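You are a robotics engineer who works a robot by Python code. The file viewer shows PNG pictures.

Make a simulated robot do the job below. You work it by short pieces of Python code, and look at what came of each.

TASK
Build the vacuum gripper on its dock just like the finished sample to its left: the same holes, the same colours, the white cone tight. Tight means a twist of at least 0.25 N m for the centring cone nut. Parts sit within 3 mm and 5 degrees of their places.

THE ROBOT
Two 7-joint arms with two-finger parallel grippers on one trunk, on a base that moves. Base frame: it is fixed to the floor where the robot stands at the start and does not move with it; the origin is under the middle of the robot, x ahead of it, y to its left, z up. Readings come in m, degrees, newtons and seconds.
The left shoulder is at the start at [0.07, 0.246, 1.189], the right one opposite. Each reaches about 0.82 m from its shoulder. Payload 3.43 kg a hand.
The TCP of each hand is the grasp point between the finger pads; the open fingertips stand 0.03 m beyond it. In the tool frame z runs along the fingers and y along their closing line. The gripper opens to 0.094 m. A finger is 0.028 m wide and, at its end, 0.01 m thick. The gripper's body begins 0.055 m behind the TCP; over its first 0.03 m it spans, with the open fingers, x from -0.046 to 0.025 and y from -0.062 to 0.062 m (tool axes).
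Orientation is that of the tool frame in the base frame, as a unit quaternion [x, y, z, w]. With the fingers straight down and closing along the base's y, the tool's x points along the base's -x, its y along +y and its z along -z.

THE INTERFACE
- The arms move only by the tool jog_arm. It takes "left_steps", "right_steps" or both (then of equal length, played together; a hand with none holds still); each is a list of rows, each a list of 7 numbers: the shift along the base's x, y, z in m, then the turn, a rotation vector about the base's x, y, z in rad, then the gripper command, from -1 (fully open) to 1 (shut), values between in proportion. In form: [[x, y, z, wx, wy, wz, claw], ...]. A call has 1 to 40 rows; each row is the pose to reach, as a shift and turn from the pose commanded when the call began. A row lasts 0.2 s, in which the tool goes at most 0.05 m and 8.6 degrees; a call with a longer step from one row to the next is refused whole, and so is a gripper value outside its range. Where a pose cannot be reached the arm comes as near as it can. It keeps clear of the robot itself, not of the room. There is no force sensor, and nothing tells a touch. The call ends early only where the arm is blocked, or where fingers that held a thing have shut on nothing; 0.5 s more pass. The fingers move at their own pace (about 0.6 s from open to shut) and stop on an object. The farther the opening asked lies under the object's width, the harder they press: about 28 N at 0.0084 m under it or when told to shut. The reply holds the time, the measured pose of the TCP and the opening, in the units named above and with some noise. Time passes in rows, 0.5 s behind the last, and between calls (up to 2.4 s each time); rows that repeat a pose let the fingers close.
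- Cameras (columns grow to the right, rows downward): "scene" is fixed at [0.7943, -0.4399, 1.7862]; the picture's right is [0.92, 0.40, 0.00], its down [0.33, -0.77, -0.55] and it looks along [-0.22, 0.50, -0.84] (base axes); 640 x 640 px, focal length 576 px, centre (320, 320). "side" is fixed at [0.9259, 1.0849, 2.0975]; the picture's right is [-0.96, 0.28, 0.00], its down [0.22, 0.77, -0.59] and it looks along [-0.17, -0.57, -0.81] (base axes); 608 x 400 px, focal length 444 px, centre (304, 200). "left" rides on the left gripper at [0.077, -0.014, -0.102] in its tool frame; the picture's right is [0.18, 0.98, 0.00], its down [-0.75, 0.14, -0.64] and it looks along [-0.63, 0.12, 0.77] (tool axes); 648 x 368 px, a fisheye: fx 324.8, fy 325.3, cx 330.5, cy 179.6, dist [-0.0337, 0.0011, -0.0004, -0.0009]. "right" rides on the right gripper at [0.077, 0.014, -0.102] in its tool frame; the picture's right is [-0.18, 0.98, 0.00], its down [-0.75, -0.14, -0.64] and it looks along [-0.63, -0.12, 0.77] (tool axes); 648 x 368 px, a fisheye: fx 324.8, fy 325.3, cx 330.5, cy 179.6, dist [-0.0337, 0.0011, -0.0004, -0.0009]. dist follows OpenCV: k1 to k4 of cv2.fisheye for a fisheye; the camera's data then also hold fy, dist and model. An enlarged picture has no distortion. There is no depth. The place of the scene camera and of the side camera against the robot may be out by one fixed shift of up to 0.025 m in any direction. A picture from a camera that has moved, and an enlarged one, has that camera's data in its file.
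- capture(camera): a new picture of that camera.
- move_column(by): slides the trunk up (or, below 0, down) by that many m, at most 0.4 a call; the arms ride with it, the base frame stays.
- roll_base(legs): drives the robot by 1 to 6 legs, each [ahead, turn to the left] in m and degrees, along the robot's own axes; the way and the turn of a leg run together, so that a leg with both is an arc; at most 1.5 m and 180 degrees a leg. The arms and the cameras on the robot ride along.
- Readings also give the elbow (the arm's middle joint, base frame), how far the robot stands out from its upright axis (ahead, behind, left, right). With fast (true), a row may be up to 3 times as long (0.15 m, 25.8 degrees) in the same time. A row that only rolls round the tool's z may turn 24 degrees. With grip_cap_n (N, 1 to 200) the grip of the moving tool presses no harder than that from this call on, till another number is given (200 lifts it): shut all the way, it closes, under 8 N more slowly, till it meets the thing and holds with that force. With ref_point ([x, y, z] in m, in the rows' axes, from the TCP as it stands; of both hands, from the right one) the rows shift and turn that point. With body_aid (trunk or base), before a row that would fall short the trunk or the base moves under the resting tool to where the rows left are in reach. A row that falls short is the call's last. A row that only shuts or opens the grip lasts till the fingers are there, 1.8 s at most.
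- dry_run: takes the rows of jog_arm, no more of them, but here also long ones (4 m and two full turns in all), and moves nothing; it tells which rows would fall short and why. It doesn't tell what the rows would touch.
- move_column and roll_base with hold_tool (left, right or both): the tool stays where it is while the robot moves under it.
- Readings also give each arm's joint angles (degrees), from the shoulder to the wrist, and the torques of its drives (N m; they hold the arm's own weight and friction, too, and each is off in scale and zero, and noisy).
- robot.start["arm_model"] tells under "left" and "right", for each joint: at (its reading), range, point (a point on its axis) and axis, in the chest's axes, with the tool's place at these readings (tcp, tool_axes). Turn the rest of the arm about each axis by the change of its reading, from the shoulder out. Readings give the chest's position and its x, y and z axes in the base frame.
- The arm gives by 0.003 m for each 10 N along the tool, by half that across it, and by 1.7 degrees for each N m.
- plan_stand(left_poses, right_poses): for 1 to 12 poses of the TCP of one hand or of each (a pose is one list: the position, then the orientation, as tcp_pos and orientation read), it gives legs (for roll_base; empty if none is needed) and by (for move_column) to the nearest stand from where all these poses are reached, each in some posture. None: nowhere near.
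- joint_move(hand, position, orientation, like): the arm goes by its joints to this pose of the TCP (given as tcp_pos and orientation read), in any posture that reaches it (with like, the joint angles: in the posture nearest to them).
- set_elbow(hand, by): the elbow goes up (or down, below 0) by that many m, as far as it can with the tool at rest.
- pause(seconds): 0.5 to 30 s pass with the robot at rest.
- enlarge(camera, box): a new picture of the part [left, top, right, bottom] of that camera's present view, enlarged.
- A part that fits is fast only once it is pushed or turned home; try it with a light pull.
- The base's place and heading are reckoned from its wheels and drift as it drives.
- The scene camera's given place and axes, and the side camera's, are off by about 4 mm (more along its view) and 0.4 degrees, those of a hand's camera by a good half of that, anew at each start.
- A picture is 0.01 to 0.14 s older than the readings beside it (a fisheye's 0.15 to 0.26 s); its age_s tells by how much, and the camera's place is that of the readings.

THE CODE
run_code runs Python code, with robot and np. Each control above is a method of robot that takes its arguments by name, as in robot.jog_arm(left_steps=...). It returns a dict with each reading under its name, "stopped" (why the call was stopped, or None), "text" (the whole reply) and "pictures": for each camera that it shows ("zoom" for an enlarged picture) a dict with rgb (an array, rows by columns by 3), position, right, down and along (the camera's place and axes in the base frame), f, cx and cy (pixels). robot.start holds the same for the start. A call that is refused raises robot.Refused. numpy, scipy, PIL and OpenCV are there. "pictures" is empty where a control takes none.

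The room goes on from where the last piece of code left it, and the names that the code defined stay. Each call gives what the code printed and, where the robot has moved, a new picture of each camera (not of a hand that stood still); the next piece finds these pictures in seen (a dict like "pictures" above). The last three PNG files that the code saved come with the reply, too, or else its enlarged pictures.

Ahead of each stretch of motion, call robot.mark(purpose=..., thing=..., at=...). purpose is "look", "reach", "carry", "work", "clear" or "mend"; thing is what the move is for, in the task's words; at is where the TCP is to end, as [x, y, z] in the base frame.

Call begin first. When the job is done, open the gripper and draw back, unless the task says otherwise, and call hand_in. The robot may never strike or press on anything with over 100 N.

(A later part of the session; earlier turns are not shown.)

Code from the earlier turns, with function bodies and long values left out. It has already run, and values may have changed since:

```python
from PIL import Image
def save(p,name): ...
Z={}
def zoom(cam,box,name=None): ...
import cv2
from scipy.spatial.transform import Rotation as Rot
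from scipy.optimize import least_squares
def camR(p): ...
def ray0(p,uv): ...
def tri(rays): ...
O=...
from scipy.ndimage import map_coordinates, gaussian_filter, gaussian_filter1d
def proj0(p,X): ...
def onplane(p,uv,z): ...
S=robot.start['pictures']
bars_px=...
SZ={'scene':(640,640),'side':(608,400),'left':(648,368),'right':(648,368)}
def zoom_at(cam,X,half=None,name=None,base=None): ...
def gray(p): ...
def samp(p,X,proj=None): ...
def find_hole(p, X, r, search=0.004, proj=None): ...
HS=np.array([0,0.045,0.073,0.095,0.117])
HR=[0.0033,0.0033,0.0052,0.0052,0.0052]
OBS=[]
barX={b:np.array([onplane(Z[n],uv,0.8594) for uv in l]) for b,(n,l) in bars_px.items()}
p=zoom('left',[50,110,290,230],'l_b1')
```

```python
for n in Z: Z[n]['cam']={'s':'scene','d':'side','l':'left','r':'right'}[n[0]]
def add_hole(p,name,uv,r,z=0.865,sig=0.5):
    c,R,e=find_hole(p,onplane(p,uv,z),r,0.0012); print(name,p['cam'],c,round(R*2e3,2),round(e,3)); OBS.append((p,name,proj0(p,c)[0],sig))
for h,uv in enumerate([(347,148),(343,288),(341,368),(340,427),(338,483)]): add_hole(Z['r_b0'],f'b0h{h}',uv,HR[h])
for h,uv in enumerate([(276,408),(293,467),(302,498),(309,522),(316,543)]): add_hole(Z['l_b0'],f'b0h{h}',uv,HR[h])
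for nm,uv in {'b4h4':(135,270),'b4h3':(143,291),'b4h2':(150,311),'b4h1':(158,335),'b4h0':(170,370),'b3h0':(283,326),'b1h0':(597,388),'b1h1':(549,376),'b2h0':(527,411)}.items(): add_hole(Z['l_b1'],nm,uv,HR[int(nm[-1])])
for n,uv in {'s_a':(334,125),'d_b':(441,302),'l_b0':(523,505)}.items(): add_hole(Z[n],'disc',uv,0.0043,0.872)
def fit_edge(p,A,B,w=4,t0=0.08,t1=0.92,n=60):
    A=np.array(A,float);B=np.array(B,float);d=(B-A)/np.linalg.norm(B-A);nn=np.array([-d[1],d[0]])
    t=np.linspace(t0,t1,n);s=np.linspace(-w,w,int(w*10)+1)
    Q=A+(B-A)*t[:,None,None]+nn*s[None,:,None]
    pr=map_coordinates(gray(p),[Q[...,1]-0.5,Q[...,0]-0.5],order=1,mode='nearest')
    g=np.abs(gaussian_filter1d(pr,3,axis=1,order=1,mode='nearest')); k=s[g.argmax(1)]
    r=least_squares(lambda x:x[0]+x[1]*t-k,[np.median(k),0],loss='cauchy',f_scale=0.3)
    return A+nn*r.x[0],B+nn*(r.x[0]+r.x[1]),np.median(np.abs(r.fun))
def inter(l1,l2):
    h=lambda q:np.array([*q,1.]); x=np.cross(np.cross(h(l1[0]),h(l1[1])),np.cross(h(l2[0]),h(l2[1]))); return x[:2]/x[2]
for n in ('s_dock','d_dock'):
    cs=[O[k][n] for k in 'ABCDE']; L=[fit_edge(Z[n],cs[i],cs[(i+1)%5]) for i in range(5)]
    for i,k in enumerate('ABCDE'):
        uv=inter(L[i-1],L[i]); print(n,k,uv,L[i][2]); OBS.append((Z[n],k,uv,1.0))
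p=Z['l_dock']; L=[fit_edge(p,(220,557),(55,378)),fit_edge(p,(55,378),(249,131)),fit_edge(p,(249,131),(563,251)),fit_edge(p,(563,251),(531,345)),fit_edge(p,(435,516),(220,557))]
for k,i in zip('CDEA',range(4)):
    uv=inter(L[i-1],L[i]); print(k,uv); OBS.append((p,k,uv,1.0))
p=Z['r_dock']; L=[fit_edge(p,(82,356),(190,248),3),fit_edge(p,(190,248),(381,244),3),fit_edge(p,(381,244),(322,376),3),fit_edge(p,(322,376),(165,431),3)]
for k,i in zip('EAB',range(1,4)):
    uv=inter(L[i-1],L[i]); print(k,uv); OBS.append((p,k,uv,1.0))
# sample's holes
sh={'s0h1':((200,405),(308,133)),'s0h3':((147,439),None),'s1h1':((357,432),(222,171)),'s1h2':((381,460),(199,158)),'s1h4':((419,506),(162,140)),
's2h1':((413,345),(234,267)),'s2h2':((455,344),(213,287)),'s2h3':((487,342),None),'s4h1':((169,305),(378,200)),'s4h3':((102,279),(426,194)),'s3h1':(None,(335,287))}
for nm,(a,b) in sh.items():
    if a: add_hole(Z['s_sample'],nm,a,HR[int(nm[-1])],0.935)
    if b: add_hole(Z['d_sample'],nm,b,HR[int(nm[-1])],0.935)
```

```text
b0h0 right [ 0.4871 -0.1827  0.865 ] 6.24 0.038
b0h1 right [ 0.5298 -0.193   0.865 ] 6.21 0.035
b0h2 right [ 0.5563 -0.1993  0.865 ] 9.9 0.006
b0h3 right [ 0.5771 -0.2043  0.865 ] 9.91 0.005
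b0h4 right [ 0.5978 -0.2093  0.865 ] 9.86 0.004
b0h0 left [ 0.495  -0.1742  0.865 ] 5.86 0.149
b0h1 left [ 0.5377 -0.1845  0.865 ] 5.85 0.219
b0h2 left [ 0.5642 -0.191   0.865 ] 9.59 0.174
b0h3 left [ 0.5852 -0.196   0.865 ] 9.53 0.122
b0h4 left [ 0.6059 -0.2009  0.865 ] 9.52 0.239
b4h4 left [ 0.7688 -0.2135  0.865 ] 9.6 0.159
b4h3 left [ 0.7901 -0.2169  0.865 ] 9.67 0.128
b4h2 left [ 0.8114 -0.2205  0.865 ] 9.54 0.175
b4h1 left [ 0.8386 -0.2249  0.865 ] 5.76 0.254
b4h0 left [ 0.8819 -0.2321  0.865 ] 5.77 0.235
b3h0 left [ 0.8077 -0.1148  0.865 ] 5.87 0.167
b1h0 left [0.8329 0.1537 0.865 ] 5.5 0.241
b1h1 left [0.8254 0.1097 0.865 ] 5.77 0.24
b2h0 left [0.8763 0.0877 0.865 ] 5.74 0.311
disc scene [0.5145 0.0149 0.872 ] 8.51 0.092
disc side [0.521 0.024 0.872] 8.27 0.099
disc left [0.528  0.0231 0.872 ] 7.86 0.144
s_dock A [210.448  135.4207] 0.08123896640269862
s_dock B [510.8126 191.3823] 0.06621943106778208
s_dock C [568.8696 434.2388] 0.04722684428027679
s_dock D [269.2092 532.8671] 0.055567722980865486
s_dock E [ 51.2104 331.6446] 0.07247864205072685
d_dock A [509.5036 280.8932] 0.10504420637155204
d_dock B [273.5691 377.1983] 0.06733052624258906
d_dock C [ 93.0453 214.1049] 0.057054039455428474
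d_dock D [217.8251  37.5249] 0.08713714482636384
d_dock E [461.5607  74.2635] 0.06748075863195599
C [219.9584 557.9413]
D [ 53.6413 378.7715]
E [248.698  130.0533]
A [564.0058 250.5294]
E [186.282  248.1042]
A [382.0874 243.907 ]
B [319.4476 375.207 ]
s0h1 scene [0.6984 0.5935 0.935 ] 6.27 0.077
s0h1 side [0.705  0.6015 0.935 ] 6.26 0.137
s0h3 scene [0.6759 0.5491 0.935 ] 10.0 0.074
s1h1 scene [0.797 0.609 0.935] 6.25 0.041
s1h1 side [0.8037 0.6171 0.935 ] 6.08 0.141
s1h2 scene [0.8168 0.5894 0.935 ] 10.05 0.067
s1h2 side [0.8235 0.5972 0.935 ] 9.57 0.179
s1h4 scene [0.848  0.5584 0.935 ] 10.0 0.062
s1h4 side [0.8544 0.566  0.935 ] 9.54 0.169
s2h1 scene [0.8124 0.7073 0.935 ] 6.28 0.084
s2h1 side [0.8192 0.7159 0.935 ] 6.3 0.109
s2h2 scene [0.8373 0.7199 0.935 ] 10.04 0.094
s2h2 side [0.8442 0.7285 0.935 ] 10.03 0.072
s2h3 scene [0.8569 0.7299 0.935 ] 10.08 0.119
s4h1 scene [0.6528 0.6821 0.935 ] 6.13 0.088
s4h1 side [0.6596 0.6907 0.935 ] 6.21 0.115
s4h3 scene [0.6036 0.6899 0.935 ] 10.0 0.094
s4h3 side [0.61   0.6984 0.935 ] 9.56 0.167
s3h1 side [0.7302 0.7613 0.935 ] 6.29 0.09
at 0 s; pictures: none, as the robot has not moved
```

```python
def corr(p,c):
    # c: dpos (camera axes), drot (camera axes)
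    R=camR(p); U,_,Vt=np.linalg.svd(R); R=U@Vt
    q=dict(p); q['position']=np.array(p['position'])+R@c[:3]; R2=R@Rot.from_rotvec(c[3:]).as_matrix()
    q['right'],q['down'],q['along']=R2.T; return q
def u2(a): return np.array([np.cos(a),np.sin(a),0.])
class Par:
    def __init__(s): s.i={}; s.x=[]
    def add(s,n,v): v=np.atleast_1d(v).astype(float); s.i[n]=slice(len(s.x),len(s.x)+len(v)); s.x+=list(v)
    def d(s,x): return {n:x[i] for n,i in s.i.items()}
P=Par()
for c in SZ: P.add(c,np.zeros(6))
for b,X in barX.items(): P.add(f'b{b}',[X[0][0]+.008,X[0][1],np.arctan2(*(X[4]-X[0])[[1,0]])])
P.add('zb',0.868);P.add('dock',[0.645,0.295,np.radians(27),0.922]);P.add('R',0.125);P.add('samp',[0.745,0.67,np.radians(27),0.938]);P.add('disc',[0.52,0.02,0.874]);P.add('scale',1.);P.add('shift',np.zeros(3))
def point(d,n):
    if n[0]=='b': b=d[n[:2]]; return np.array([b[0],b[1],d['zb'][0]])+u2(b[2])*HS[int(n[3])]*d['scale'][0]
    if n=='disc': return d['disc']
    if n[0]=='s':
        b=d['samp']; k={'0':3,'1':4,'2':0,'3':1,'4':2}[n[1]]
        return np.array([b[0],b[1],b[3]])+u2(b[2]+k*2*np.pi/5)*(0.04+HS[int(n[3])])*d['scale'][0]
    b=d['dock']; k={'B':0,'A':1,'E':2,'D':3,'C':4}[n]
    return np.array([b[0],b[1],b[3]])+u2(b[2]+(k+.5)*2*np.pi/5)*d['R'][0]
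def res(x,ss=0.02):
    d=P.d(x); r=[]; cache={}
    for p,n,uv,sg in OBS:
        if id(p) not in cache: cache[id(p)]=corr(p,d[p['cam']])
        e=(proj0(cache[id(p)],point(d,n))[0]-uv)/sg; r+=list(e/(1+e@e/9)**0.25)
    for c in('scene','side'):
        r+=list((d[c][:3]-camR(S[c]).T@d['shift'])/[0.003,0.003,0.005])+list(d[c][3:]/np.radians(0.3))
    for c in('left','right'): r+=list(d[c][:3]/0.002)+list(d[c][3:]/np.radians(0.2))
    r+=list(d['shift']/0.012)+[(d['scale'][0]-1)/ss]
    return np.array(r)
for ss in (0.02,1e-5):
    sol=least_squares(res,P.x,x_scale=1e-3,args=(ss,)); D0=P.d(sol.x); sd=P.d(np.sqrt(np.diag(np.linalg.inv(sol.jac.T@sol.jac))))
    print('cost',sol.cost)
    for n in D0: print(n,D0[n],sd[n])
for p,n,uv,sg in OBS:
    e=proj0(corr(p,D0[p['cam']]),point(D0,n))[0]-uv
    if np.linalg.norm(e)>0.8: print(p['cam'],n,e)
```

```text
cost 23.792583690410183
scene [0.0098 0.0115 0.0043 0.0023 0.0036 0.0014] [0.0022 0.002  0.0028 0.001  0.0012 0.0016]
side [-0.0144  0.0042  0.0067  0.0009  0.003  -0.0002] [0.0027 0.0023 0.0045 0.0008 0.0011 0.0015]
left [ 0.0009 -0.0017  0.0009  0.0048 -0.0042 -0.006 ] [0.0016 0.0016 0.0015 0.0011 0.0015 0.0014]
right [-0.0005  0.0017 -0.0011 -0.0027 -0.0017 -0.0032] [0.0016 0.0016 0.0015 0.0023 0.0019 0.0016]
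b0 [ 0.4949 -0.1865 -0.2344] [0.0016 0.0017 0.002 ]
b1 [ 0.8372  0.1512 -1.7286] [0.0021 0.0017 0.0022]
b2 [ 0.8821  0.0841 -1.7294] [0.0022 0.0017 0.0022]
b3 [ 0.8146 -0.1236 -0.3653] [0.0021 0.0018 0.0023]
b4 [ 0.8916 -0.2443  2.9818] [0.0023 0.002  0.0021]
zb [0.8555] [0.0021]
dock [0.6516 0.2925 0.4704 0.9093] [0.0018 0.0018 0.0021 0.002 ]
R [0.1248] [0.0004]
samp [0.753  0.6721 0.47   0.9259] [0.0022 0.0025 0.002  0.002 ]
disc [0.5284 0.0165 0.8616] [0.0016 0.0016 0.0021]
scale [1.0021] [0.0032]
shift [ 0.0125 -0.0039 -0.008 ] [0.003  0.003  0.0034]
cost 24.006932005365098
scene [0.0093 0.011  0.0058 0.0024 0.0036 0.0014] [0.002  0.0019 0.0016 0.001  0.0012 0.0016]
side [-0.0139  0.0033  0.0094  0.001   0.003  -0.0002] [0.0025 0.002  0.0019 0.0008 0.0011 0.0015]
left [ 0.0007 -0.0017  0.0007  0.0049 -0.0042 -0.006 ] [0.0015 0.0016 0.0015 0.0011 0.0015 0.0014]
right [-0.0003  0.0018 -0.001  -0.0027 -0.0016 -0.0031] [0.0015 0.0016 0.0015 0.0023 0.0019 0.0016]
b0 [ 0.4946 -0.1861 -0.2344] [0.0016 0.0015 0.002 ]
b1 [ 0.8363  0.1509 -1.7286] [0.0015 0.0017 0.0022]
b2 [ 0.8811  0.084  -1.7294] [0.0015 0.0017 0.0022]
b3 [ 0.8136 -0.1233 -0.3653] [0.0015 0.0017 0.0022]
b4 [ 0.8905 -0.2437  2.9818] [0.0016 0.0017 0.0021]
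zb [0.8564] [0.0016]
dock [0.651  0.292  0.4704 0.9101] [0.0016 0.0016 0.0021 0.0016]
R [0.1245] [0.0002]
samp [0.7522 0.6709 0.47   0.9267] [0.0019 0.0017 0.002  0.0016]
disc [0.528  0.0166 0.8625] [0.0015 0.0015 0.0016]
scale [1.] [0.]
shift [ 0.0117 -0.0043 -0.0085] [0.0027 0.0029 0.0033]
side B [-0.8739 -0.3218]
right E [ 9.3795 -0.0419]
right A [-0.8625  0.056 ]
at 0 s; pictures: none, as the robot has not moved
```

```python
OBS=[o for o in OBS if not(o[0]['cam']=='right' and o[1]=='E')]
sol=least_squares(res,sol.x,x_scale=1e-3,args=(1e-5,)); D0=P.d(sol.x); print(sol.cost,D0['zb'],D0['dock'],D0['left'],D0['right'])
CAL={c:D0[c].copy() for c in SZ}
def cc(p): return corr(p,CAL[p['cam']])
def T2(**kw): return tri([ray0(cc(Z[n]),uv) for n,uv in kw.items()])
pts={'cupB0':dict(s_a=(171,316),d_b=(414,142),r_b0=(591,149)),'cupR0':dict(s_a=(291,392),d_b=(301,153),r_b0=(583,379)),'cupB1':dict(s_a=(554,242),d_b=(222,320),r_a=(455,408)),
'cupR1':dict(s_c=(153,467),d_a=(293,74)),'cupY':dict(s_b=(503,484),d_c=(69,80)),
'cone':dict(s_b=(529,81),d_c=(197,306)),'scone':dict(s_sample1=(518,195),d_sample=(299,182)),
'green':dict(s_c=(102,256),d_a=(392,79)),'or0':dict(s_c=(150,176),d_a=(396,117)),'or1':dict(s_c=(195,104),d_a=(401,162)),
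'st0':dict(s_b=(33,405),d_a=(406,209)),'st1':dict(s_b=(77,336),d_a=(411,258)),'st2':dict(s_b=(119,270),d_a=(417,307)),'st3':dict(s_b=(160,206),d_a=(423,359)),'st4':dict(s_b=(199,144),d_c=(395,79)),
'sY':dict(s_sample2=(558,86),d_sample=(176,296)),'sB4':dict(s_sample2=(336,343),d_sample=(178,120)),'sB3':dict(s_sample1=(211,380),d_sample=(322,41)),'sR2':dict(s_sample1=(226,84),d_sample=(414,169)),'sR1':dict(s_sample=(334,116),d_sample=(379,334)),
'sO2':dict(s_sample1=(106,86),d_sample=(456,170)),'sO3':dict(s_sample1=(288,368),d_sample=(315,86)),'sG':dict(s_sample1=(524,59),d_sample=(353,298))}
PT={}
for k,v in pts.items():
    X,e=T2(**v); PT[k]=X; d=X-[*D0['samp'][:2],0]
    print(k,X,[float(a) for a in e], (round(np.hypot(*d[:2]),4),round(np.degrees(np.arctan2(d[1],d[0])),1)) if k[0]=='s' and k[1]!='t' else '')
def profile(p,X,z0,z1,hw=0.025,res=0.0002):
    q=cc(p); v=X-q['position']; v[2]=0; v/=np.linalg.norm(v); s=np.array([v[1],-v[0],0])
    a=np.arange(-hw,hw+1e-9,res); zz=np.arange(z1,z0-1e-9,-res)
    G=np.array([X[0],X[1],0])+a[None,:,None]*s+zz[:,None,None]*np.array([0,0,1.])
    uv=proj0(q,G.reshape(-1,3)).reshape(len(zz),len(a),2).astype(np.float32)-0.5
    im=cv2.remap(np.ascontiguousarray(p['rgb']),uv[...,0].copy(),uv[...,1].copy(),cv2.INTER_CUBIC)
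    for z in np.arange(np.ceil(z0*200)/200,z1,0.005):
        j=int(round((z1-z)/res))
        for x in np.arange(-hw,hw,0.005): im[min(j,len(im)-1),int(round((x+hw)/res))]=(0,255,255)
        if round(z*1000)%10==0: cv2.putText(im,str(int(round(z*1000))),(0,j+4),0,0.35,(255,255,255),1)
    return im
ims=[profile(zoom_at('side',PT[k]),PT[k],0.82,0.94) for k in('cupR0','cone','st4','green')]
Image.fromarray(np.hstack(ims)).save('prof1.png')
ims=[profile(zoom_at('scene',PT[k]-[0,0,.04]),PT[k],0.905,1.035) for k in('sY','scone','sO2','sG')]
Image.fromarray(np.hstack(ims)).save('prof2.png')
```

```text
9.964090688678656 [0.8569] [0.6511 0.2922 0.4699 0.9107] [ 0.0009 -0.0013  0.0005  0.0049 -0.0044 -0.0059] [-0.0006  0.0014 -0.0007 -0.004  -0.0008 -0.0028]
cupB0 [ 0.5018 -0.1201  0.8671] [0.4, 0.4, 0.4] 
cupR0 [ 0.576  -0.132   0.8662] [0.1, 0.1, 0.1] 
cupB1 [ 0.6648 -0.0035  0.8668] [0.4, 0.2, 0.4] 
cupR1 [ 0.7649 -0.2951  0.8664] [0.2, 0.2] 
cupY [ 0.948  -0.0322  0.8676] [0.1, 0.1] 
cone [0.9048 0.1814 0.8893] [0.4, 0.4] 
scone [0.7522 0.6702 0.9978] [0.2, 0.2] (np.float64(0.0009), np.float64(-99.5))
green [ 0.7097 -0.2272  0.9066] [0.1, 0.1] 
or0 [ 0.7164 -0.1855  0.9121] [0.1, 0.1] 
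or1 [ 0.7229 -0.1446  0.912 ] [0.1, 0.1] 
st0 [ 0.7296 -0.1025  0.9124] [0.2, 0.2] 
st1 [ 0.7364 -0.0613  0.9115] [0.3, 0.3] 
st2 [ 0.7428 -0.0204  0.9113] [0.0, 0.0] 
st3 [0.7495 0.0211 0.9106] [0.2, 0.2] 
st4 [0.7561 0.0622 0.9112] [0.2, 0.2] 
sY [0.8927 0.7421 0.9978] [0.3, 0.3] (np.float64(0.1573), np.float64(26.8))
sB4 [0.8477 0.5754 0.9981] [0.1, 0.1] (np.float64(0.1351), np.float64(-45.1))
sB3 [0.6811 0.5313 0.9984] [0.3, 0.3] (np.float64(0.1569), np.float64(-117.0))
sR2 [0.6409 0.6891 0.9985] [0.1, 0.1] (np.float64(0.1129), np.float64(170.8))
sR1 [0.7278 0.8251 0.9983] [0.0, 0.0] (np.float64(0.156), np.float64(99.1))
sO2 [0.5969 0.6954 0.9812] [0.1, 0.1] (np.float64(0.1574), np.float64(171.1))
sO3 [0.7009 0.5701 0.9808] [0.3, 0.3] (np.float64(0.1134), np.float64(-117.0))
sG [0.7346 0.7826 0.975 ] [0.5, 0.5] (np.float64(0.1129), np.float64(99.1))
at 0 s; pictures: prof1.png, prof2.png
```

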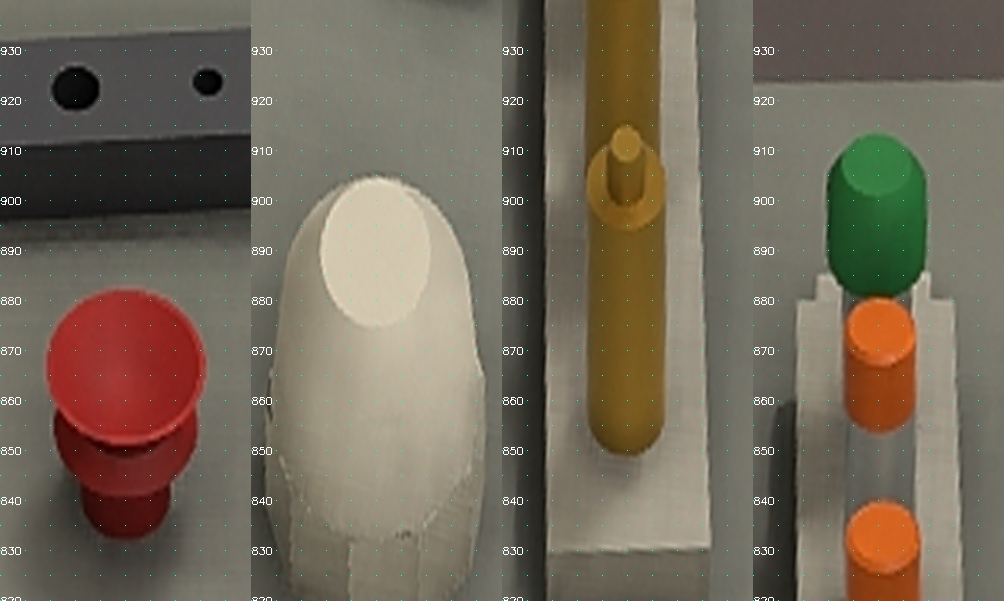

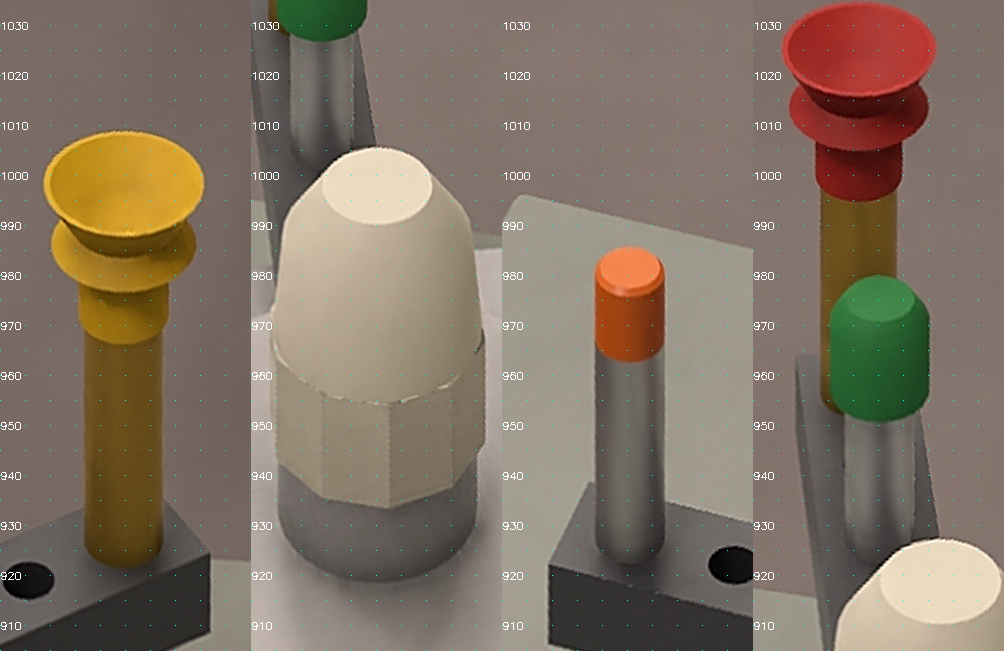

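```python
p=zoom('right',[230,0,460,90],'r_under'); p['cam']='right'
p=zoom('scene',[160,480,370,640],'s_leg'); p['cam']='scene'
p=zoom('side',[360,160,490,290],'d_base2'); p['cam']='side'
for c in S: S[c]['cam']=c
sc=cc(S['scene']); sd_=cc(S['side'])
print('leg foot',onplane(sc,(222,557),0.0))
print('table',[onplane(sc,uv,0.8407) for uv in [(109,451),(430,87),(639,163),(463,639)]])
print('base',[ (z,[onplane(cc(Z['s_base']),uv,z)[:2] for uv in [(79,245),(100,385),(205,425),(280,104),(375,142)]]) for z in (0.25,0.3)])
print('base',[ (z,[onplane(cc(Z['d_base']),uv,z)[:2] for uv in [(420,305),(403,347),(345,355),(297,256),(345,241)]]) for z in (0.25,0.3)])
print('chest',tri([ray0(sc,(115,175)),ray0(cc(Z['d_base']),(401,170))]))
def Q(yaw,tilt=0):
    # yaw: turn about base z from the start pose; tilt>0: fingers lean forward (away from the camera side)
    return Rot.from_euler('z',yaw,degrees=True)*Rot.from_euler('y',-tilt,degrees=True)*Rot.from_quat([0,1,0,0])
DC=np.array([*D0['dock'][:2],0]); DA=D0['dock'][2]
def slot(k,r,z): return DC+u2(DA+k*2*np.pi/5)*r+[0,0,z]
poses=[[*PT[k][:2],0.88,*Q(0).as_quat()] for k in('cupB0','cupR1','cupY','cone')]+[[*slot(k,0.157,1.01),*Q(0).as_quat()] for k in range(4)]+[[*D0['disc'][:2],0.88,*Q(0).as_quat()]]
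print(robot.plan_stand(right_poses=poses)['text'])
```

```text
leg foot [ 0.4109 -0.2361  0.    ]
table [array([ 0.341 , -0.2605,  0.8407]), array([0.5373, 0.9204, 0.8407]), array([1.081 , 0.8359, 0.8407]), array([ 0.9659, -0.2941,  0.8407])]
base [(0.25, [array([-0.2109, -0.1118]), array([-0.0489, -0.2717]), array([ 0.1164, -0.2601]), array([-0.0729,  0.2175]), array([0.1032, 0.2169])]), (0.3, [array([-0.1776, -0.1226]), array([-0.0209, -0.2773]), array([ 0.139 , -0.2661]), array([-0.0441,  0.1959]), array([0.1262, 0.1953])])]
base [(0.25, [array([-0.2107,  0.1337]), array([-0.0686,  0.2729]), array([0.1362, 0.246 ]), array([ 0.1297, -0.1992]), array([-0.0783, -0.2164])]), (0.3, [array([-0.1795,  0.1594]), array([-0.0412,  0.2949]), array([0.1581, 0.2686]), array([ 0.1517, -0.1645]), array([-0.0506, -0.1812])])]
chest (array([0.1247, 0.1608, 1.0245]), [np.float64(3.9), np.float64(3.9)])
legs: None
by: None
at 0 s; pictures: scene, side, r_under.png, s_leg.png, d_base2.png
```

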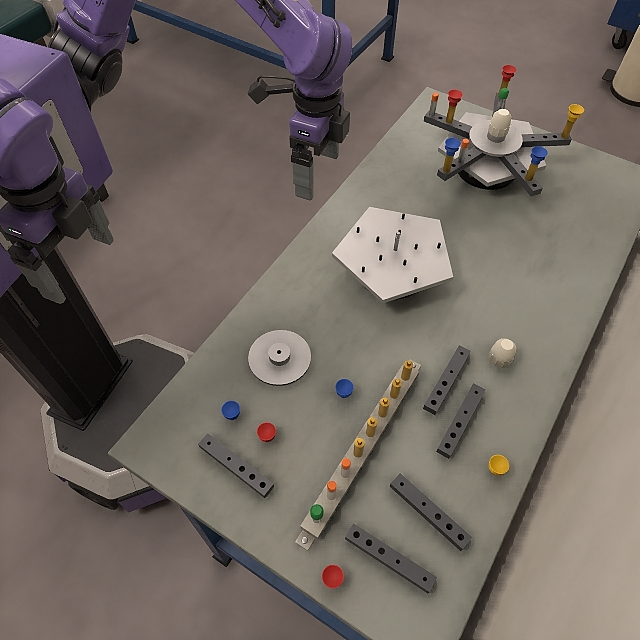

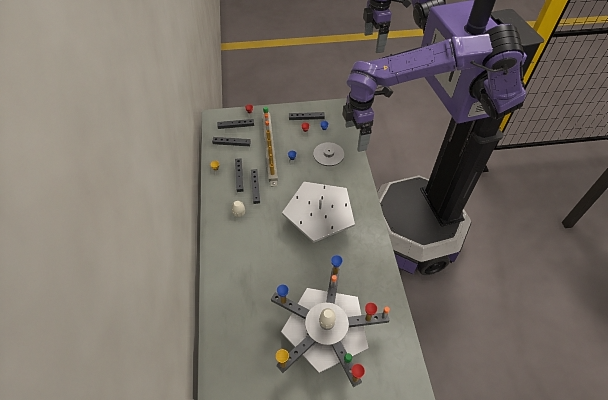

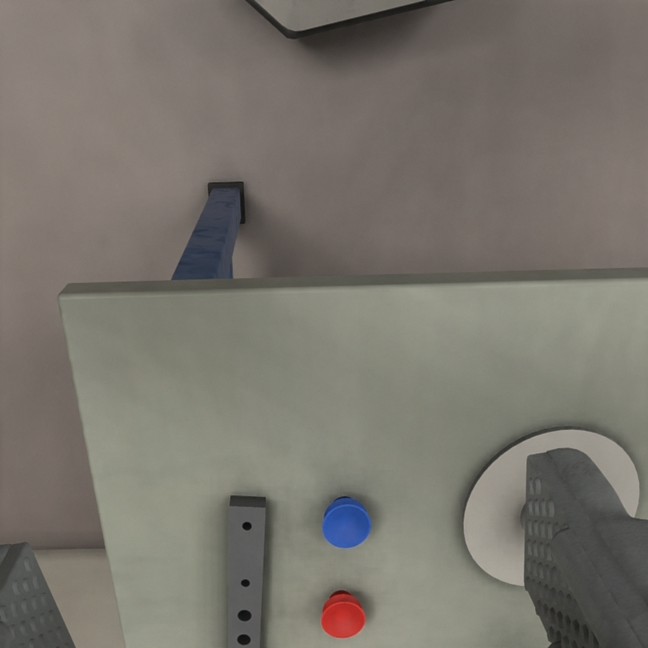

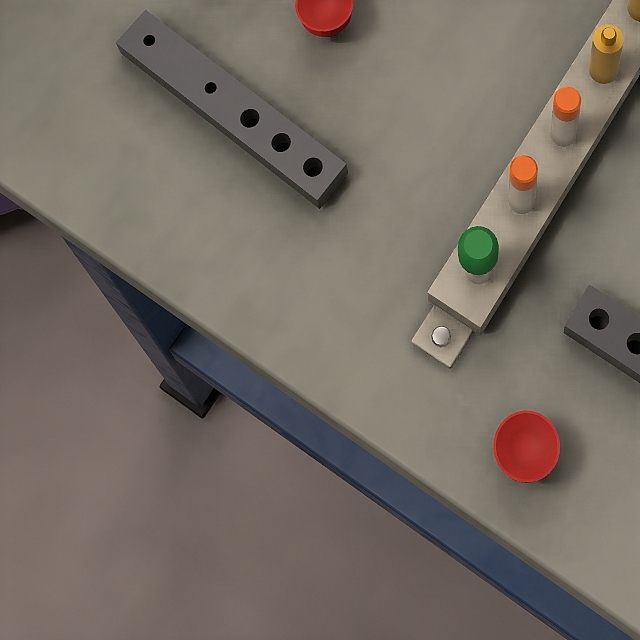

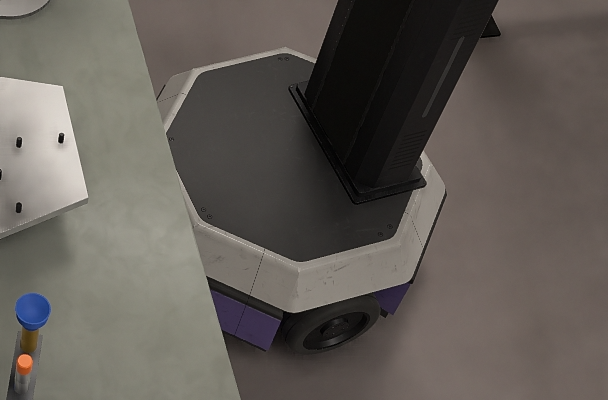

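```python
AM=robot.start['arm_model']
def fk(h,q,full=False):
    m=AM[h]; R=np.eye(3); t=np.zeros(3); pts=[];axs=[]
    for i in range(7):
        a=np.array(m['axis'][i]);a/=np.linalg.norm(a); p=np.array(m['point'][i])
        pts.append(R@p+t); axs.append(R@a)
        Ri=Rot.from_rotvec(a*np.radians(q[i]-m['at'][i])).as_matrix()
        t=R@(p-Ri@p)+t; R=R@Ri
    X=R@m['tcp']+t; Rt=R@np.array(m['tool_axes']).T
    return (X,Rt,np.array(pts),np.array(axs)) if full else (X,Rt)
def ik(h,X,Rt,q0,n=150):
    q=np.array(q0,float); rg=np.array(AM[h]['range']); mid=rg.mean(1); hw=(rg[:,1]-rg[:,0])/2
    for it in range(n):
        x,R,p,a=fk(h,q,True); e=np.r_[X-x,0.2*Rot.from_matrix(Rt@R.T).as_rotvec()]
        J=np.vstack([np.cross(a,x-p).T,0.2*a.T]); Ji=J.T@np.linalg.inv(J@J.T+1e-4*np.eye(6))
        g=-((q-mid)/hw)**7*0.15*(it<n-15)
        dq=Ji@e+(np.eye(7)-Ji@J)@g; dq*=min(1,0.25/max(1e-9,np.abs(dq).max()))
        q=np.clip(q+np.degrees(dq),rg[:,0],rg[:,1])
    return q,np.linalg.norm(e),p
for e in (2,20,30,40,120,135,144):
    q=list(AM['right']['at']);q[3]=e; p=fk('right',q,True)[2]; print(e,np.linalg.norm(p[5]-p[1]))
def barc(b,s=0.0585): v=D0[f'b{b}']; return np.array([v[0],v[1],0.873])+u2(v[2])*s
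TG={'b0':(barc(0),-13),'b1':(barc(1),81),'b2':(barc(2),81),'b3':(barc(3),-21),'b4':(barc(4),-9),
'k0':(slot(0,.0985,.943),27),'k1':(slot(1,.0985,.943),99),'k2':(slot(2,.0985,.943),-9),'k3':(slot(3,.0985,.943),63),'k4':(slot(4,.0985,.943),135),
'disc':(np.r_[D0['disc'][:2],.878],30),'cone':(np.r_[PT['cone'][:2],.875],30),
'B0':(np.r_[PT['cupB0'][:2],.875],0),'R0':(np.r_[PT['cupR0'][:2],.875],0),'R1':(np.r_[PT['cupR1'][:2],.875],0),'Y':(np.r_[PT['cupY'][:2],.875],0),
'c0':(slot(0,.157,1.03),30),'c1':(slot(1,.157,1.03),60),'c3':(slot(3,.157,1.03),30)}
def evalstand(x,y,hd,z):
    Rb=Rot.from_euler('z',hd,degrees=True).as_matrix(); print('stand',x,y,hd,z,'shoulder',Rb@[0.07,-0.246,0]+[x,y,z])
    for k,(X,yw) in TG.items():
        q,e,p=ik('right',Rb.T@(X-[x,y,z]),Rb.T@Q(yw).as_matrix(),AM['right']['at'],80)
        print(' ',k,np.round(q),round(e*1e3,1),'d',round(np.linalg.norm(p[5]-p[1]),3),'elbow',Rb@p[3]+[x,y,z])
evalstand(0.28,0.20,10,1.1885)
evalstand(0.22,0.16,30,1.1885)
```

```text
2 0.6248901839726342
20 0.6248164133378025
30 0.6181464317030783
40 0.6067975138561036
120 0.36541756893831173
135 0.2964962151191566
144 0.25286454717586776
stand 0.28 0.2 10 1.1885 shoulder [ 0.3917 -0.0301  1.1885]
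  b0 [ 79. 132.  68. 142. -88. -77.  58.] 0.0 d 0.265 elbow [ 0.2647 -0.2912  1.2113]
  b1 [103.  38.  52.  94. -61. -71.  -1.] 0.0 d 0.47 elbow [ 0.6562 -0.1455  1.2257]
  b2 [102.  43.  52.  85. -58. -72. -14.] 0.0 d 0.5 elbow [ 0.6461 -0.1687  1.2168]
  b3 [115.  56.  31.  83. -51. -66.  62.] 0.0 d 0.506 elbow [ 0.5964 -0.2307  1.2398]
  b4 [123.  70.  26.  85. -55. -70.  42.] 0.0 d 0.502 elbow [ 0.5425 -0.2763  1.2264]
  k0 [109.   1.  59.  83. -44. -76.  75.] 0.0 d 0.509 elbow [0.6629 0.0388 1.2677]
  k1 [100.  -5.  72.  89. -54. -86.  26.] 0.0 d 0.489 elbow [0.6619 0.0691 1.2298]
  k2 [130.  -6.  58. 117. -46. -52. 131.] 0.0 d 0.379 elbow [0.6063 0.0658 1.3598]
  k3 [121.  22.  54. 129. -61. -65.  59.] 0.0 d 0.323 elbow [ 0.6487 -0.0722  1.3183]
  k4 [104.  27.  66. 107. -59. -83. -25.] 0.0 d 0.419 elbow [ 0.6708 -0.0903  1.2444]
  disc [ 139.   83.    1.  144. -101.  -86.   83.] 123.3 d 0.253 elbow [ 0.4853 -0.3058  1.1946]
  cone [ 97.  14.  51.  61. -42. -74.  38.] 0.0 d 0.569 elbow [ 0.6819 -0.0256  1.2073]
  B0 [  58.  135.   73.  144. -105.  -65.   59.] 133.8 d 0.253 elbow [ 0.2729 -0.2808  1.2775]
  R0 [ 97. 123.  54. 144. -90. -92.  64.] 13.9 d 0.253 elbow [ 0.3017 -0.3048  1.153 ]
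  R1 [128.  97.  36.  93. -69. -88.  35.] 0.0 d 0.474 elbow [ 0.4432 -0.3152  1.159 ]
  Y [101.  34.  43.  60. -39. -72.  44.] 0.0 d 0.57 elbow [ 0.6636 -0.1305  1.214 ]
  c0 [110.  -4.  65.  64. -32. -93.  67.] 0.0 d 0.562 elbow [0.6526 0.0629 1.2771]
  c1 [107. -15.  80.  74. -41. -97.  65.] 0.0 d 0.533 elbow [0.6326 0.1144 1.2632]
  c3 [131.  40.  63. 142. -46. -80.  93.] 0.0 d 0.264 elbow [ 0.6055 -0.1616  1.336 ]
stand 0.22 0.16 30 1.1885 shoulder [ 0.4036 -0.018   1.1885]
  b0 [ 41. 142.  78. 141. -89. -39.  52.] 0.0 d 0.265 elbow [ 0.3784 -0.2634  1.3435]
  b1 [112.  60.  42.  98. -63. -70.  -0.] 0.0 d 0.456 elbow [ 0.6614 -0.1477  1.2278]
  b2 [113.  65.  39.  89. -59. -71. -14.] 0.0 d 0.487 elbow [ 0.6502 -0.1692  1.2222]
  b3 [147.  64. -12.  86. -41. -56.  54.] 0.0 d 0.498 elbow [ 0.6134 -0.2012  1.2739]
  b4 [143.  49. -38.  86.  -0. -42.   0.] 0.0 d 0.497 elbow [ 0.6264 -0.1556  1.3159]
  k0 [116.  18.  45.  88. -40. -69.  72.] 0.0 d 0.492 elbow [0.6656 0.0516 1.2943]
  k1 [108.  14.  60.  93. -50. -77.  23.] 0.0 d 0.473 elbow [0.6656 0.0824 1.2654]
  k2 [138.   3.  40. 120. -39. -43. 124.] 0.0 d 0.363 elbow [0.5841 0.0919 1.3884]
  k3 [125.  44.  45. 133. -64. -70.  64.] 0.0 d 0.306 elbow [ 0.6656 -0.0815  1.2985]
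  k4 [110.  49.  58. 111. -60. -83. -23.] 0.0 d 0.402 elbow [ 0.6796 -0.0913  1.2451]
  disc [  94.  122.   42.  144. -105.  -96.   75.] 148.2 d 0.253 elbow [ 0.4164 -0.3074  1.1581]
  cone [102.  36.  44.  67. -43. -70.  39.] 0.0 d 0.553 elbow [ 0.6927 -0.0269  1.2212]
  B0 [  28.  147.   81.  144. -116.  -33.   68.] 149.9 d 0.253 elbow [ 0.4009 -0.2326  1.3854]
  R0 [ 62. 136.  74. 144. -93. -63.  61.] 22.1 d 0.253 elbow [ 0.3667 -0.2947  1.2718]
  R1 [115. 122.  59.  94. -74. -99.  36.] 0.0 d 0.472 elbow [ 0.4334 -0.2991  1.1181]
  Y [109.  57.  33.  65. -41. -70.  44.] 0.0 d 0.558 elbow [ 0.6688 -0.1337  1.2214]
  c0 [118.  15.  49.  70. -27. -86.  65.] 0.0 d 0.545 elbow [0.6562 0.0678 1.3047]
  c1 [116.   3.  63.  80. -33. -86.  60.] 0.0 d 0.517 elbow [0.6299 0.1226 1.3052]
  c3 [133.  64.  56. 144. -47. -94. 103.] 8.4 d 0.253 elbow [ 0.6329 -0.1742  1.2771]
at 0 s; pictures: none, as the robot has not moved
```

```python
p=zoom('scene',[240,65,380,205],'s_lhand'); p['cam']='scene'
p=zoom('right',[130,60,560,300],'r_fingers'); p['cam']='right'
p=zoom('scene',[0,170,140,310],'s_rhand'); p['cam']='scene'
for b,yw in zip(range(5),(-13,81,81,-21,-9)): TG[f'b{b}']=(barc(b,0.03),yw)
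for k,yw in zip(range(5),(27,99,-9,63,135)): TG[f'k{k}']=(slot(k,0.07,0.943),yw)
hd=25; Rb=Rot.from_euler('z',hd,degrees=True).as_matrix(); B=np.array([0.335,0.02,0])-Rb@[0.07,-0.246,0]
evalstand(B[0],B[1],hd,1.255)
evalstand(B[0],B[1],hd,1.15)
```

```text
stand 0.16759436251922244 0.21336843728916693 25 1.255 shoulder [0.335 0.02  1.255]
  b0 [ 71. 129.  61. 125. -92. -55.  52.] 0.0 d 0.343 elbow [ 0.2927 -0.2653  1.2955]
  b1 [ 93.  45.  49.  71. -56. -64. -18.] 0.0 d 0.542 elbow [ 0.6158 -0.0563  1.2489]
  b2 [ 90.  46.  50.  58. -48. -67. -33.] 0.0 d 0.576 elbow [ 0.6133 -0.0629  1.2354]
  b3 [ 170.  123.   -0.   72.  -89. -110.   67.] 201.0 d 0.541 elbow [ 0.4392 -0.1994  1.0945]
  b4 [ 170.  118.   -0.   53.  -88. -108.   36.] 257.0 d 0.586 elbow [ 0.4485 -0.2099  1.1171]
  k0 [108.  20.  43.  85. -48. -63.  65.] 0.0 d 0.501 elbow [0.6147 0.0645 1.3218]
  k1 [102.  20.  56.  93. -59. -70.  12.] 0.0 d 0.474 elbow [0.6189 0.0686 1.2959]
  k2 [126.   8.  31. 113. -50. -39. 113.] 0.0 d 0.395 elbow [0.5708 0.1042 1.4032]
  k3 [115.  40.  41. 118. -70. -62.  48.] 0.0 d 0.374 elbow [ 0.609  -0.0392  1.3336]
  k4 [101.  43.  57. 101. -66. -75. -35.] 0.0 d 0.445 elbow [ 0.6171 -0.0468  1.2812]
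  disc [ 142.   57.  -17.  141. -117.  -40.   83.] 0.0 d 0.269 elbow [ 0.5439 -0.1564  1.3552]
  cone [ 80.  20.  53.  25. -34. -77.  18.] 0.0 d 0.622 elbow [0.6144 0.0676 1.1894]
  B0 [  71.  127.   58.  137. -105.  -59.   58.] 0.0 d 0.289 elbow [ 0.3001 -0.2671  1.2896]
  R0 [145.  45. -43. 125. -77.  -2.  45.] 0.0 d 0.342 elbow [ 0.5439 -0.1227  1.3992]
  R1 [156.  99.   0.  62. -64. -77.  16.] 0.0 d 0.566 elbow [ 0.4644 -0.2356  1.2024]
  Y [ 80.  36.  36.  22. -12. -73.  21.] 16.2 d 0.626 elbow [0.6087 0.0001 1.1583]
  c0 [107.  13.  50.  59. -31. -83.  53.] 0.0 d 0.572 elbow [0.6067 0.1012 1.32  ]
  c1 [109.   6.  59.  79. -41. -79.  51.] 0.0 d 0.519 elbow [0.5891 0.135  1.3374]
  c3 [131.  66.  41. 138. -63. -85.  84.] 0.0 d 0.281 elbow [ 0.5487 -0.1648  1.3255]
stand 0.16759436251922244 0.21336843728916693 25 1.15 shoulder [0.335 0.02  1.15 ]
  b0 [ 68. 144.  80. 135. -74. -72.  48.] 0.0 d 0.297 elbow [ 0.235  -0.2426  1.2267]
  b1 [108.  51.  49.  81. -51. -78. -12.] 0.0 d 0.514 elbow [ 0.6024 -0.0869  1.1925]
  b2 [106.  52.  48.  69. -47. -79. -25.] 0.0 d 0.55 elbow [ 0.6006 -0.0944  1.1832]
  b3 [128.  73.  25.  73. -48. -78.  58.] 0.0 d 0.537 elbow [ 0.5351 -0.1881  1.1884]
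  b4 [ 170.  108.   -0.   61.  -74. -120.   47.] 224.1 d 0.569 elbow [ 0.4636 -0.2239  1.0564]
  k0 [120.  23.  47.  89. -38. -75.  67.] 0.0 d 0.486 elbow [0.5999 0.0388 1.269 ]
  k1 [112.  24.  61.  97. -47. -82.  14.] 0.0 d 0.459 elbow [0.6098 0.0454 1.2423]
  k2 [137.  19.  39. 117. -39. -57. 114.] 0.0 d 0.377 elbow [0.5551 0.0398 1.3394]
  k3 [124.  48.  50. 123. -54. -80.  49.] 0.0 d 0.354 elbow [ 0.5871 -0.0814  1.2546]
  k4 [111.  47.  62. 105. -53. -89. -31.] 0.0 d 0.429 elbow [ 0.6046 -0.0684  1.2153]
  disc [ 105.  120.   53.  144.  -81. -105.   65.] 67.4 d 0.253 elbow [ 0.3433 -0.267   1.1009]
  cone [ 98.  28.  48.  46. -33. -82.  27.] 0.0 d 0.598 elbow [0.6254 0.0259 1.1675]
  B0 [ 63. 143.  82. 144. -81. -69.  50.] 33.6 d 0.253 elbow [ 0.2424 -0.2399  1.2432]
  R0 [ 92. 132.  72. 135. -75. -95.  57.] 0.0 d 0.297 elbow [ 0.2756 -0.2647  1.1349]
  R1 [ 125.  103.   50.   72.  -65. -100.   28.] 0.0 d 0.54 elbow [ 0.4351 -0.2505  1.11  ]
  Y [ 93.  40.  43.  26. -22. -88.  30.] 0.0 d 0.621 elbow [ 0.6207 -0.0346  1.14  ]
  c0 [117.  12.  51.  58. -21. -95.  56.] 0.0 d 0.575 elbow [0.5923 0.0961 1.2625]
  c1 [120.   7.  63.  78. -28. -91.  52.] 0.0 d 0.522 elbow [0.5735 0.1217 1.2819]
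  c3 [ 132.   71.   61.  137.  -39. -108.   92.] 0.0 d 0.287 elbow [ 0.5348 -0.1803  1.219 ]
at 0 s; pictures: s_lhand.png, r_fingers.png, s_rhand.png
```

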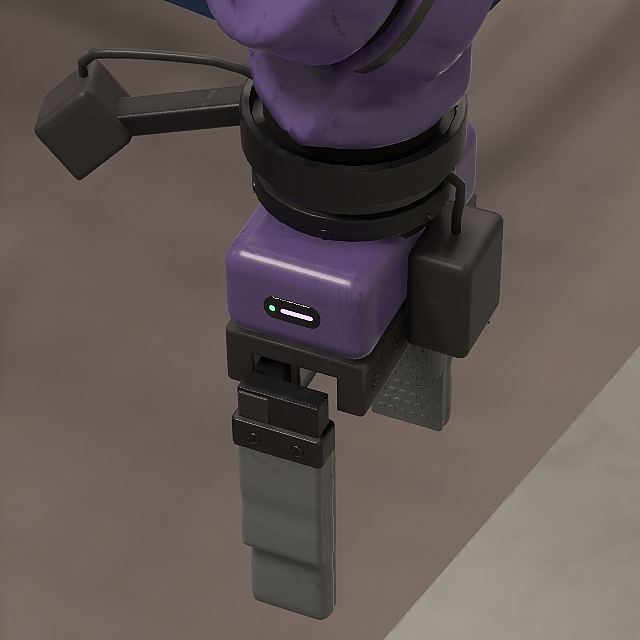

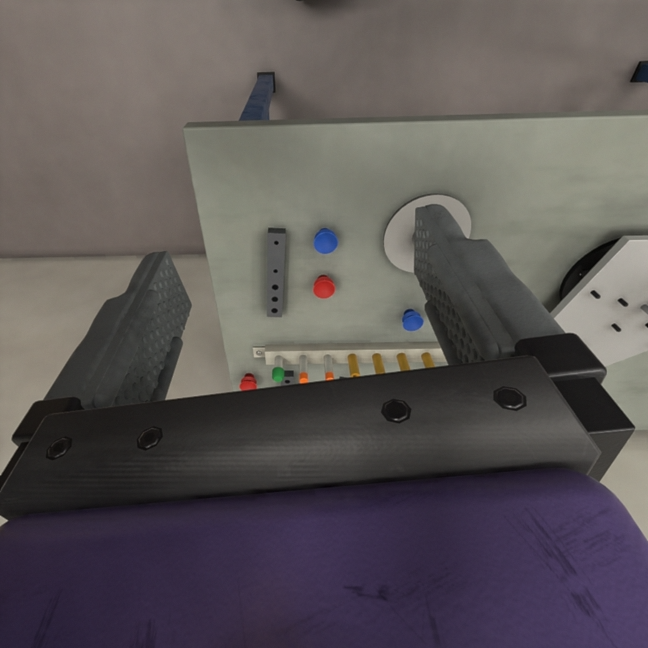

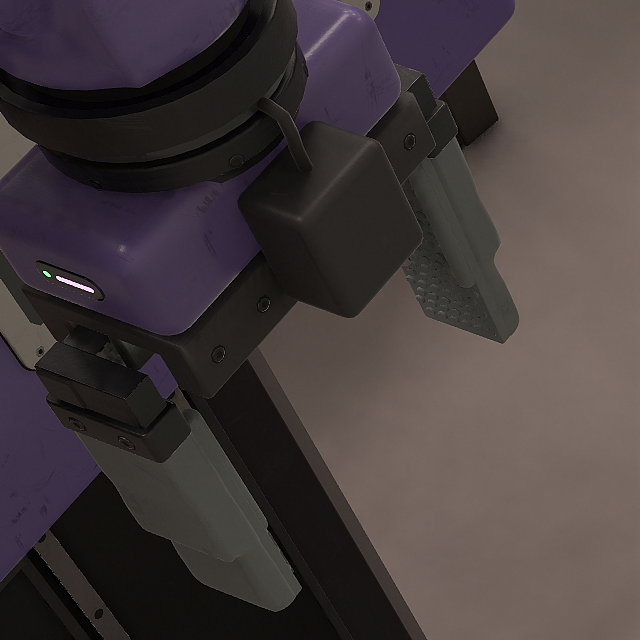

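```python
for i in range(3):
    r=robot.capture(camera='right'); print({k:v for k,v in r.items() if k not in('pictures',)}, r['pictures']['right']['position'],r['pictures']['right']['along'])
CMD={h:[np.array(AM[h]['tcp'])+[0,0,1.19],Q(0)] for h in('left','right')}
CLAW={'left':-1.,'right':-1.}
def claw(w): return float(np.clip(1-2*w/0.094,-1,1))
def rows_from(h,poses):
    X0,R0=CMD[h]
    return [[*map(float,X-X0),*map(float,(R*R0.inv()).as_rotvec()),float(c)] for X,R,c in poses]
def line(A,B,n,ease=True):
    out=[]
    for i in range(1,n+1):
        t=i/n; s=(t-np.sin(2*np.pi*t)/(2*np.pi)*0.5) if ease else t
        out.append((A[0]+(B[0]-A[0])*s,Rot.from_rotvec((B[1]*A[1].inv()).as_rotvec()*s)*A[1],A[2]+(B[2]-A[2])*s))
    return out
Lp=(np.array([0.38,0.28,1.23]),Q(-82,29),-1)
rowsL=rows_from('left',line((*CMD['left'],-1),Lp,16))
print(robot.dry_run(left_steps=rowsL)['text'])
def drive(legs):
    x=np.zeros(2);h=0
    for a,t in legs:
        t=np.radians(t); x=x+u2(h+t/2)[:2]*a*np.sinc(t/2/np.pi); h+=t
    return x,np.degrees(h)
f=lambda v:[[0.04,v[0]],[v[1],0],[0.04,20-v[0]]]
s=least_squares(lambda v:drive(f(v))[0]-[0.188,0.225],[55,0.22]); legs=[[round(float(a),4),round(float(b),2)] for a,b in f(s.x)]; print(legs,drive(legs))
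print([onplane(sc,uv,0) for uv in[(130,42),(333,70),(50,40)]],onplane(sd_,(570,227),0))
```

```text
{'stopped': None, 'text': 'taken', 'taken': ''} [ 0.2557 -0.1185  1.3178] [ 0.6299 -0.1177 -0.7676]
{'stopped': None, 'text': 'taken', 'taken': ''} [ 0.2557 -0.1185  1.3178] [ 0.6299 -0.1177 -0.7676]
{'stopped': None, 'text': 'taken', 'taken': ''} [ 0.2557 -0.1185  1.3178] [ 0.6299 -0.1177 -0.7676]
every row is in reach
[[0.04, 56.04], [0.2203, 0.0], [0.04, -36.04]] (array([0.188, 0.225]), np.float64(20.000000000000004))
[array([-1.3114,  1.8777,  0.    ]), array([-0.2071,  2.0821,  0.    ]), array([-1.7192,  1.7205,  0.    ])] [-0.8768  0.1944  0.    ]
at 0 s; pictures: scene, side
```

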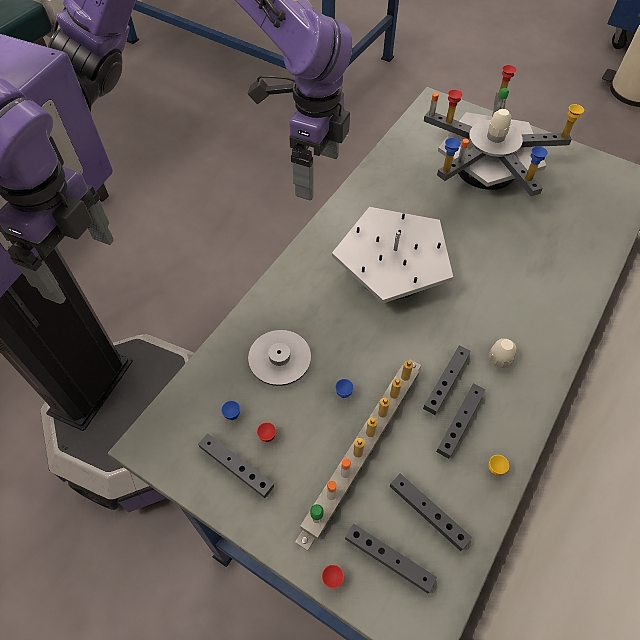

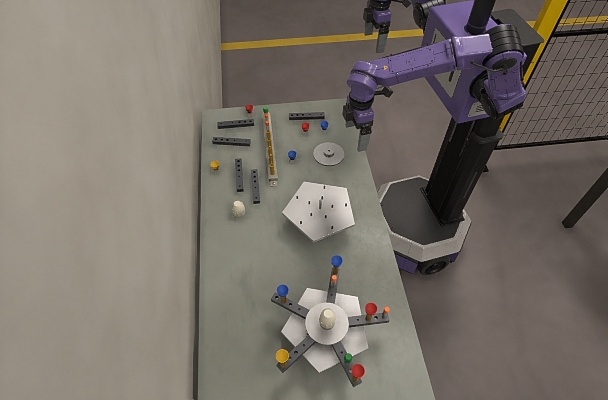

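```python
robot.mark(purpose='clear',thing='left hand out of the way of the dock',at=[0.38,0.28,1.23])
r=robot.jog_arm(left_steps=rowsL); print(r['text']); R1_=r
if r['stopped'] is None:
    robot.mark(purpose='reach',thing='stand at the dock and the parts',at=[0.546,0.215,1.215])
    r=robot.roll_base(legs=legs); print(r['text']); LAST=r
```

```text
time_s: 3.8
left_tcp_pos: [0.3788, 0.2793, 1.2278]
left_orientation: [0.635, 0.73, -0.165, 0.19]
left_width: 0.0939
left_joint angles: [161.5, 81.0, 50.9, 116.2, -9.1, -113.1, -3.3]
left_joint torques: [8.28, -9.19, 6.55, -2.03, 0.25, 0.27, 0.03]
left_elbow: [0.1103, 0.5304, 1.2479]
right_tcp_pos: [0.3339, -0.1317, 1.2152]
right_orientation: [-0.001, 1.0, 0.0, 0.0]
right_width: 0.0943
right_joint angles: [168.7, 37.3, 49.1, 121.5, -2.5, -98.9, 87.1]
right_joint torques: [8.05, -1.55, 4.18, -6.02, 0.02, 0.0, 0.04]
right_elbow: [0.1349, -0.4022, 1.4256]
left joints allow a turn about the tool's z of: [170.0, -170.0]
trunk travel left (down, up): [-0.769, 0.071]
robot x, y, heading: [-0.0011, -0.0003, -0.2]
stands out: [0.443, 0.272, 0.599, 0.48]
chest position: [-0.001, 0.0004, 1.1882]
chest axes: [[1.0, 0.0, -0.0001], [0.0, 1.0, -0.0002], [0.0001, 0.0002, 1.0]]
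time_s: 10.4
left_tcp_pos: [0.4642, 0.6108, 1.2285]
left_orientation: [0.507, 0.825, -0.131, 0.214]
left_width: 0.0939
left_joint angles: [161.6, 81.0, 50.9, 116.3, -9.1, -113.0, -3.2]
left_joint torques: [7.86, -8.93, 6.59, -1.4, 0.16, 0.36, -0.09]
left_elbow: [0.1308, 0.7619, 1.2474]
right_tcp_pos: [0.5507, 0.2064, 1.2148]
right_orientation: [-0.162, 0.987, -0.001, 0.0]
right_width: 0.0943
right_joint angles: [168.9, 37.3, 49.1, 121.5, -2.4, -98.9, 87.1]
right_joint torques: [8.22, -1.21, 4.04, -6.06, 0.02, -0.03, -0.02]
right_elbow: [0.4514, -0.1138, 1.4241]
trunk travel left (down, up): [-0.769, 0.071]
robot x, y, heading: [0.1933, 0.2275, 18.7]
stands out: [0.443, 0.272, 0.599, 0.48]
chest position: [0.1927, 0.2265, 1.1897]
chest axes: [[0.948, 0.3182, 0.0001], [-0.3182, 0.948, -0.0003], [-0.0002, 0.0003, 1.0]]
at 10 s; pictures: scene, right, left, side
```

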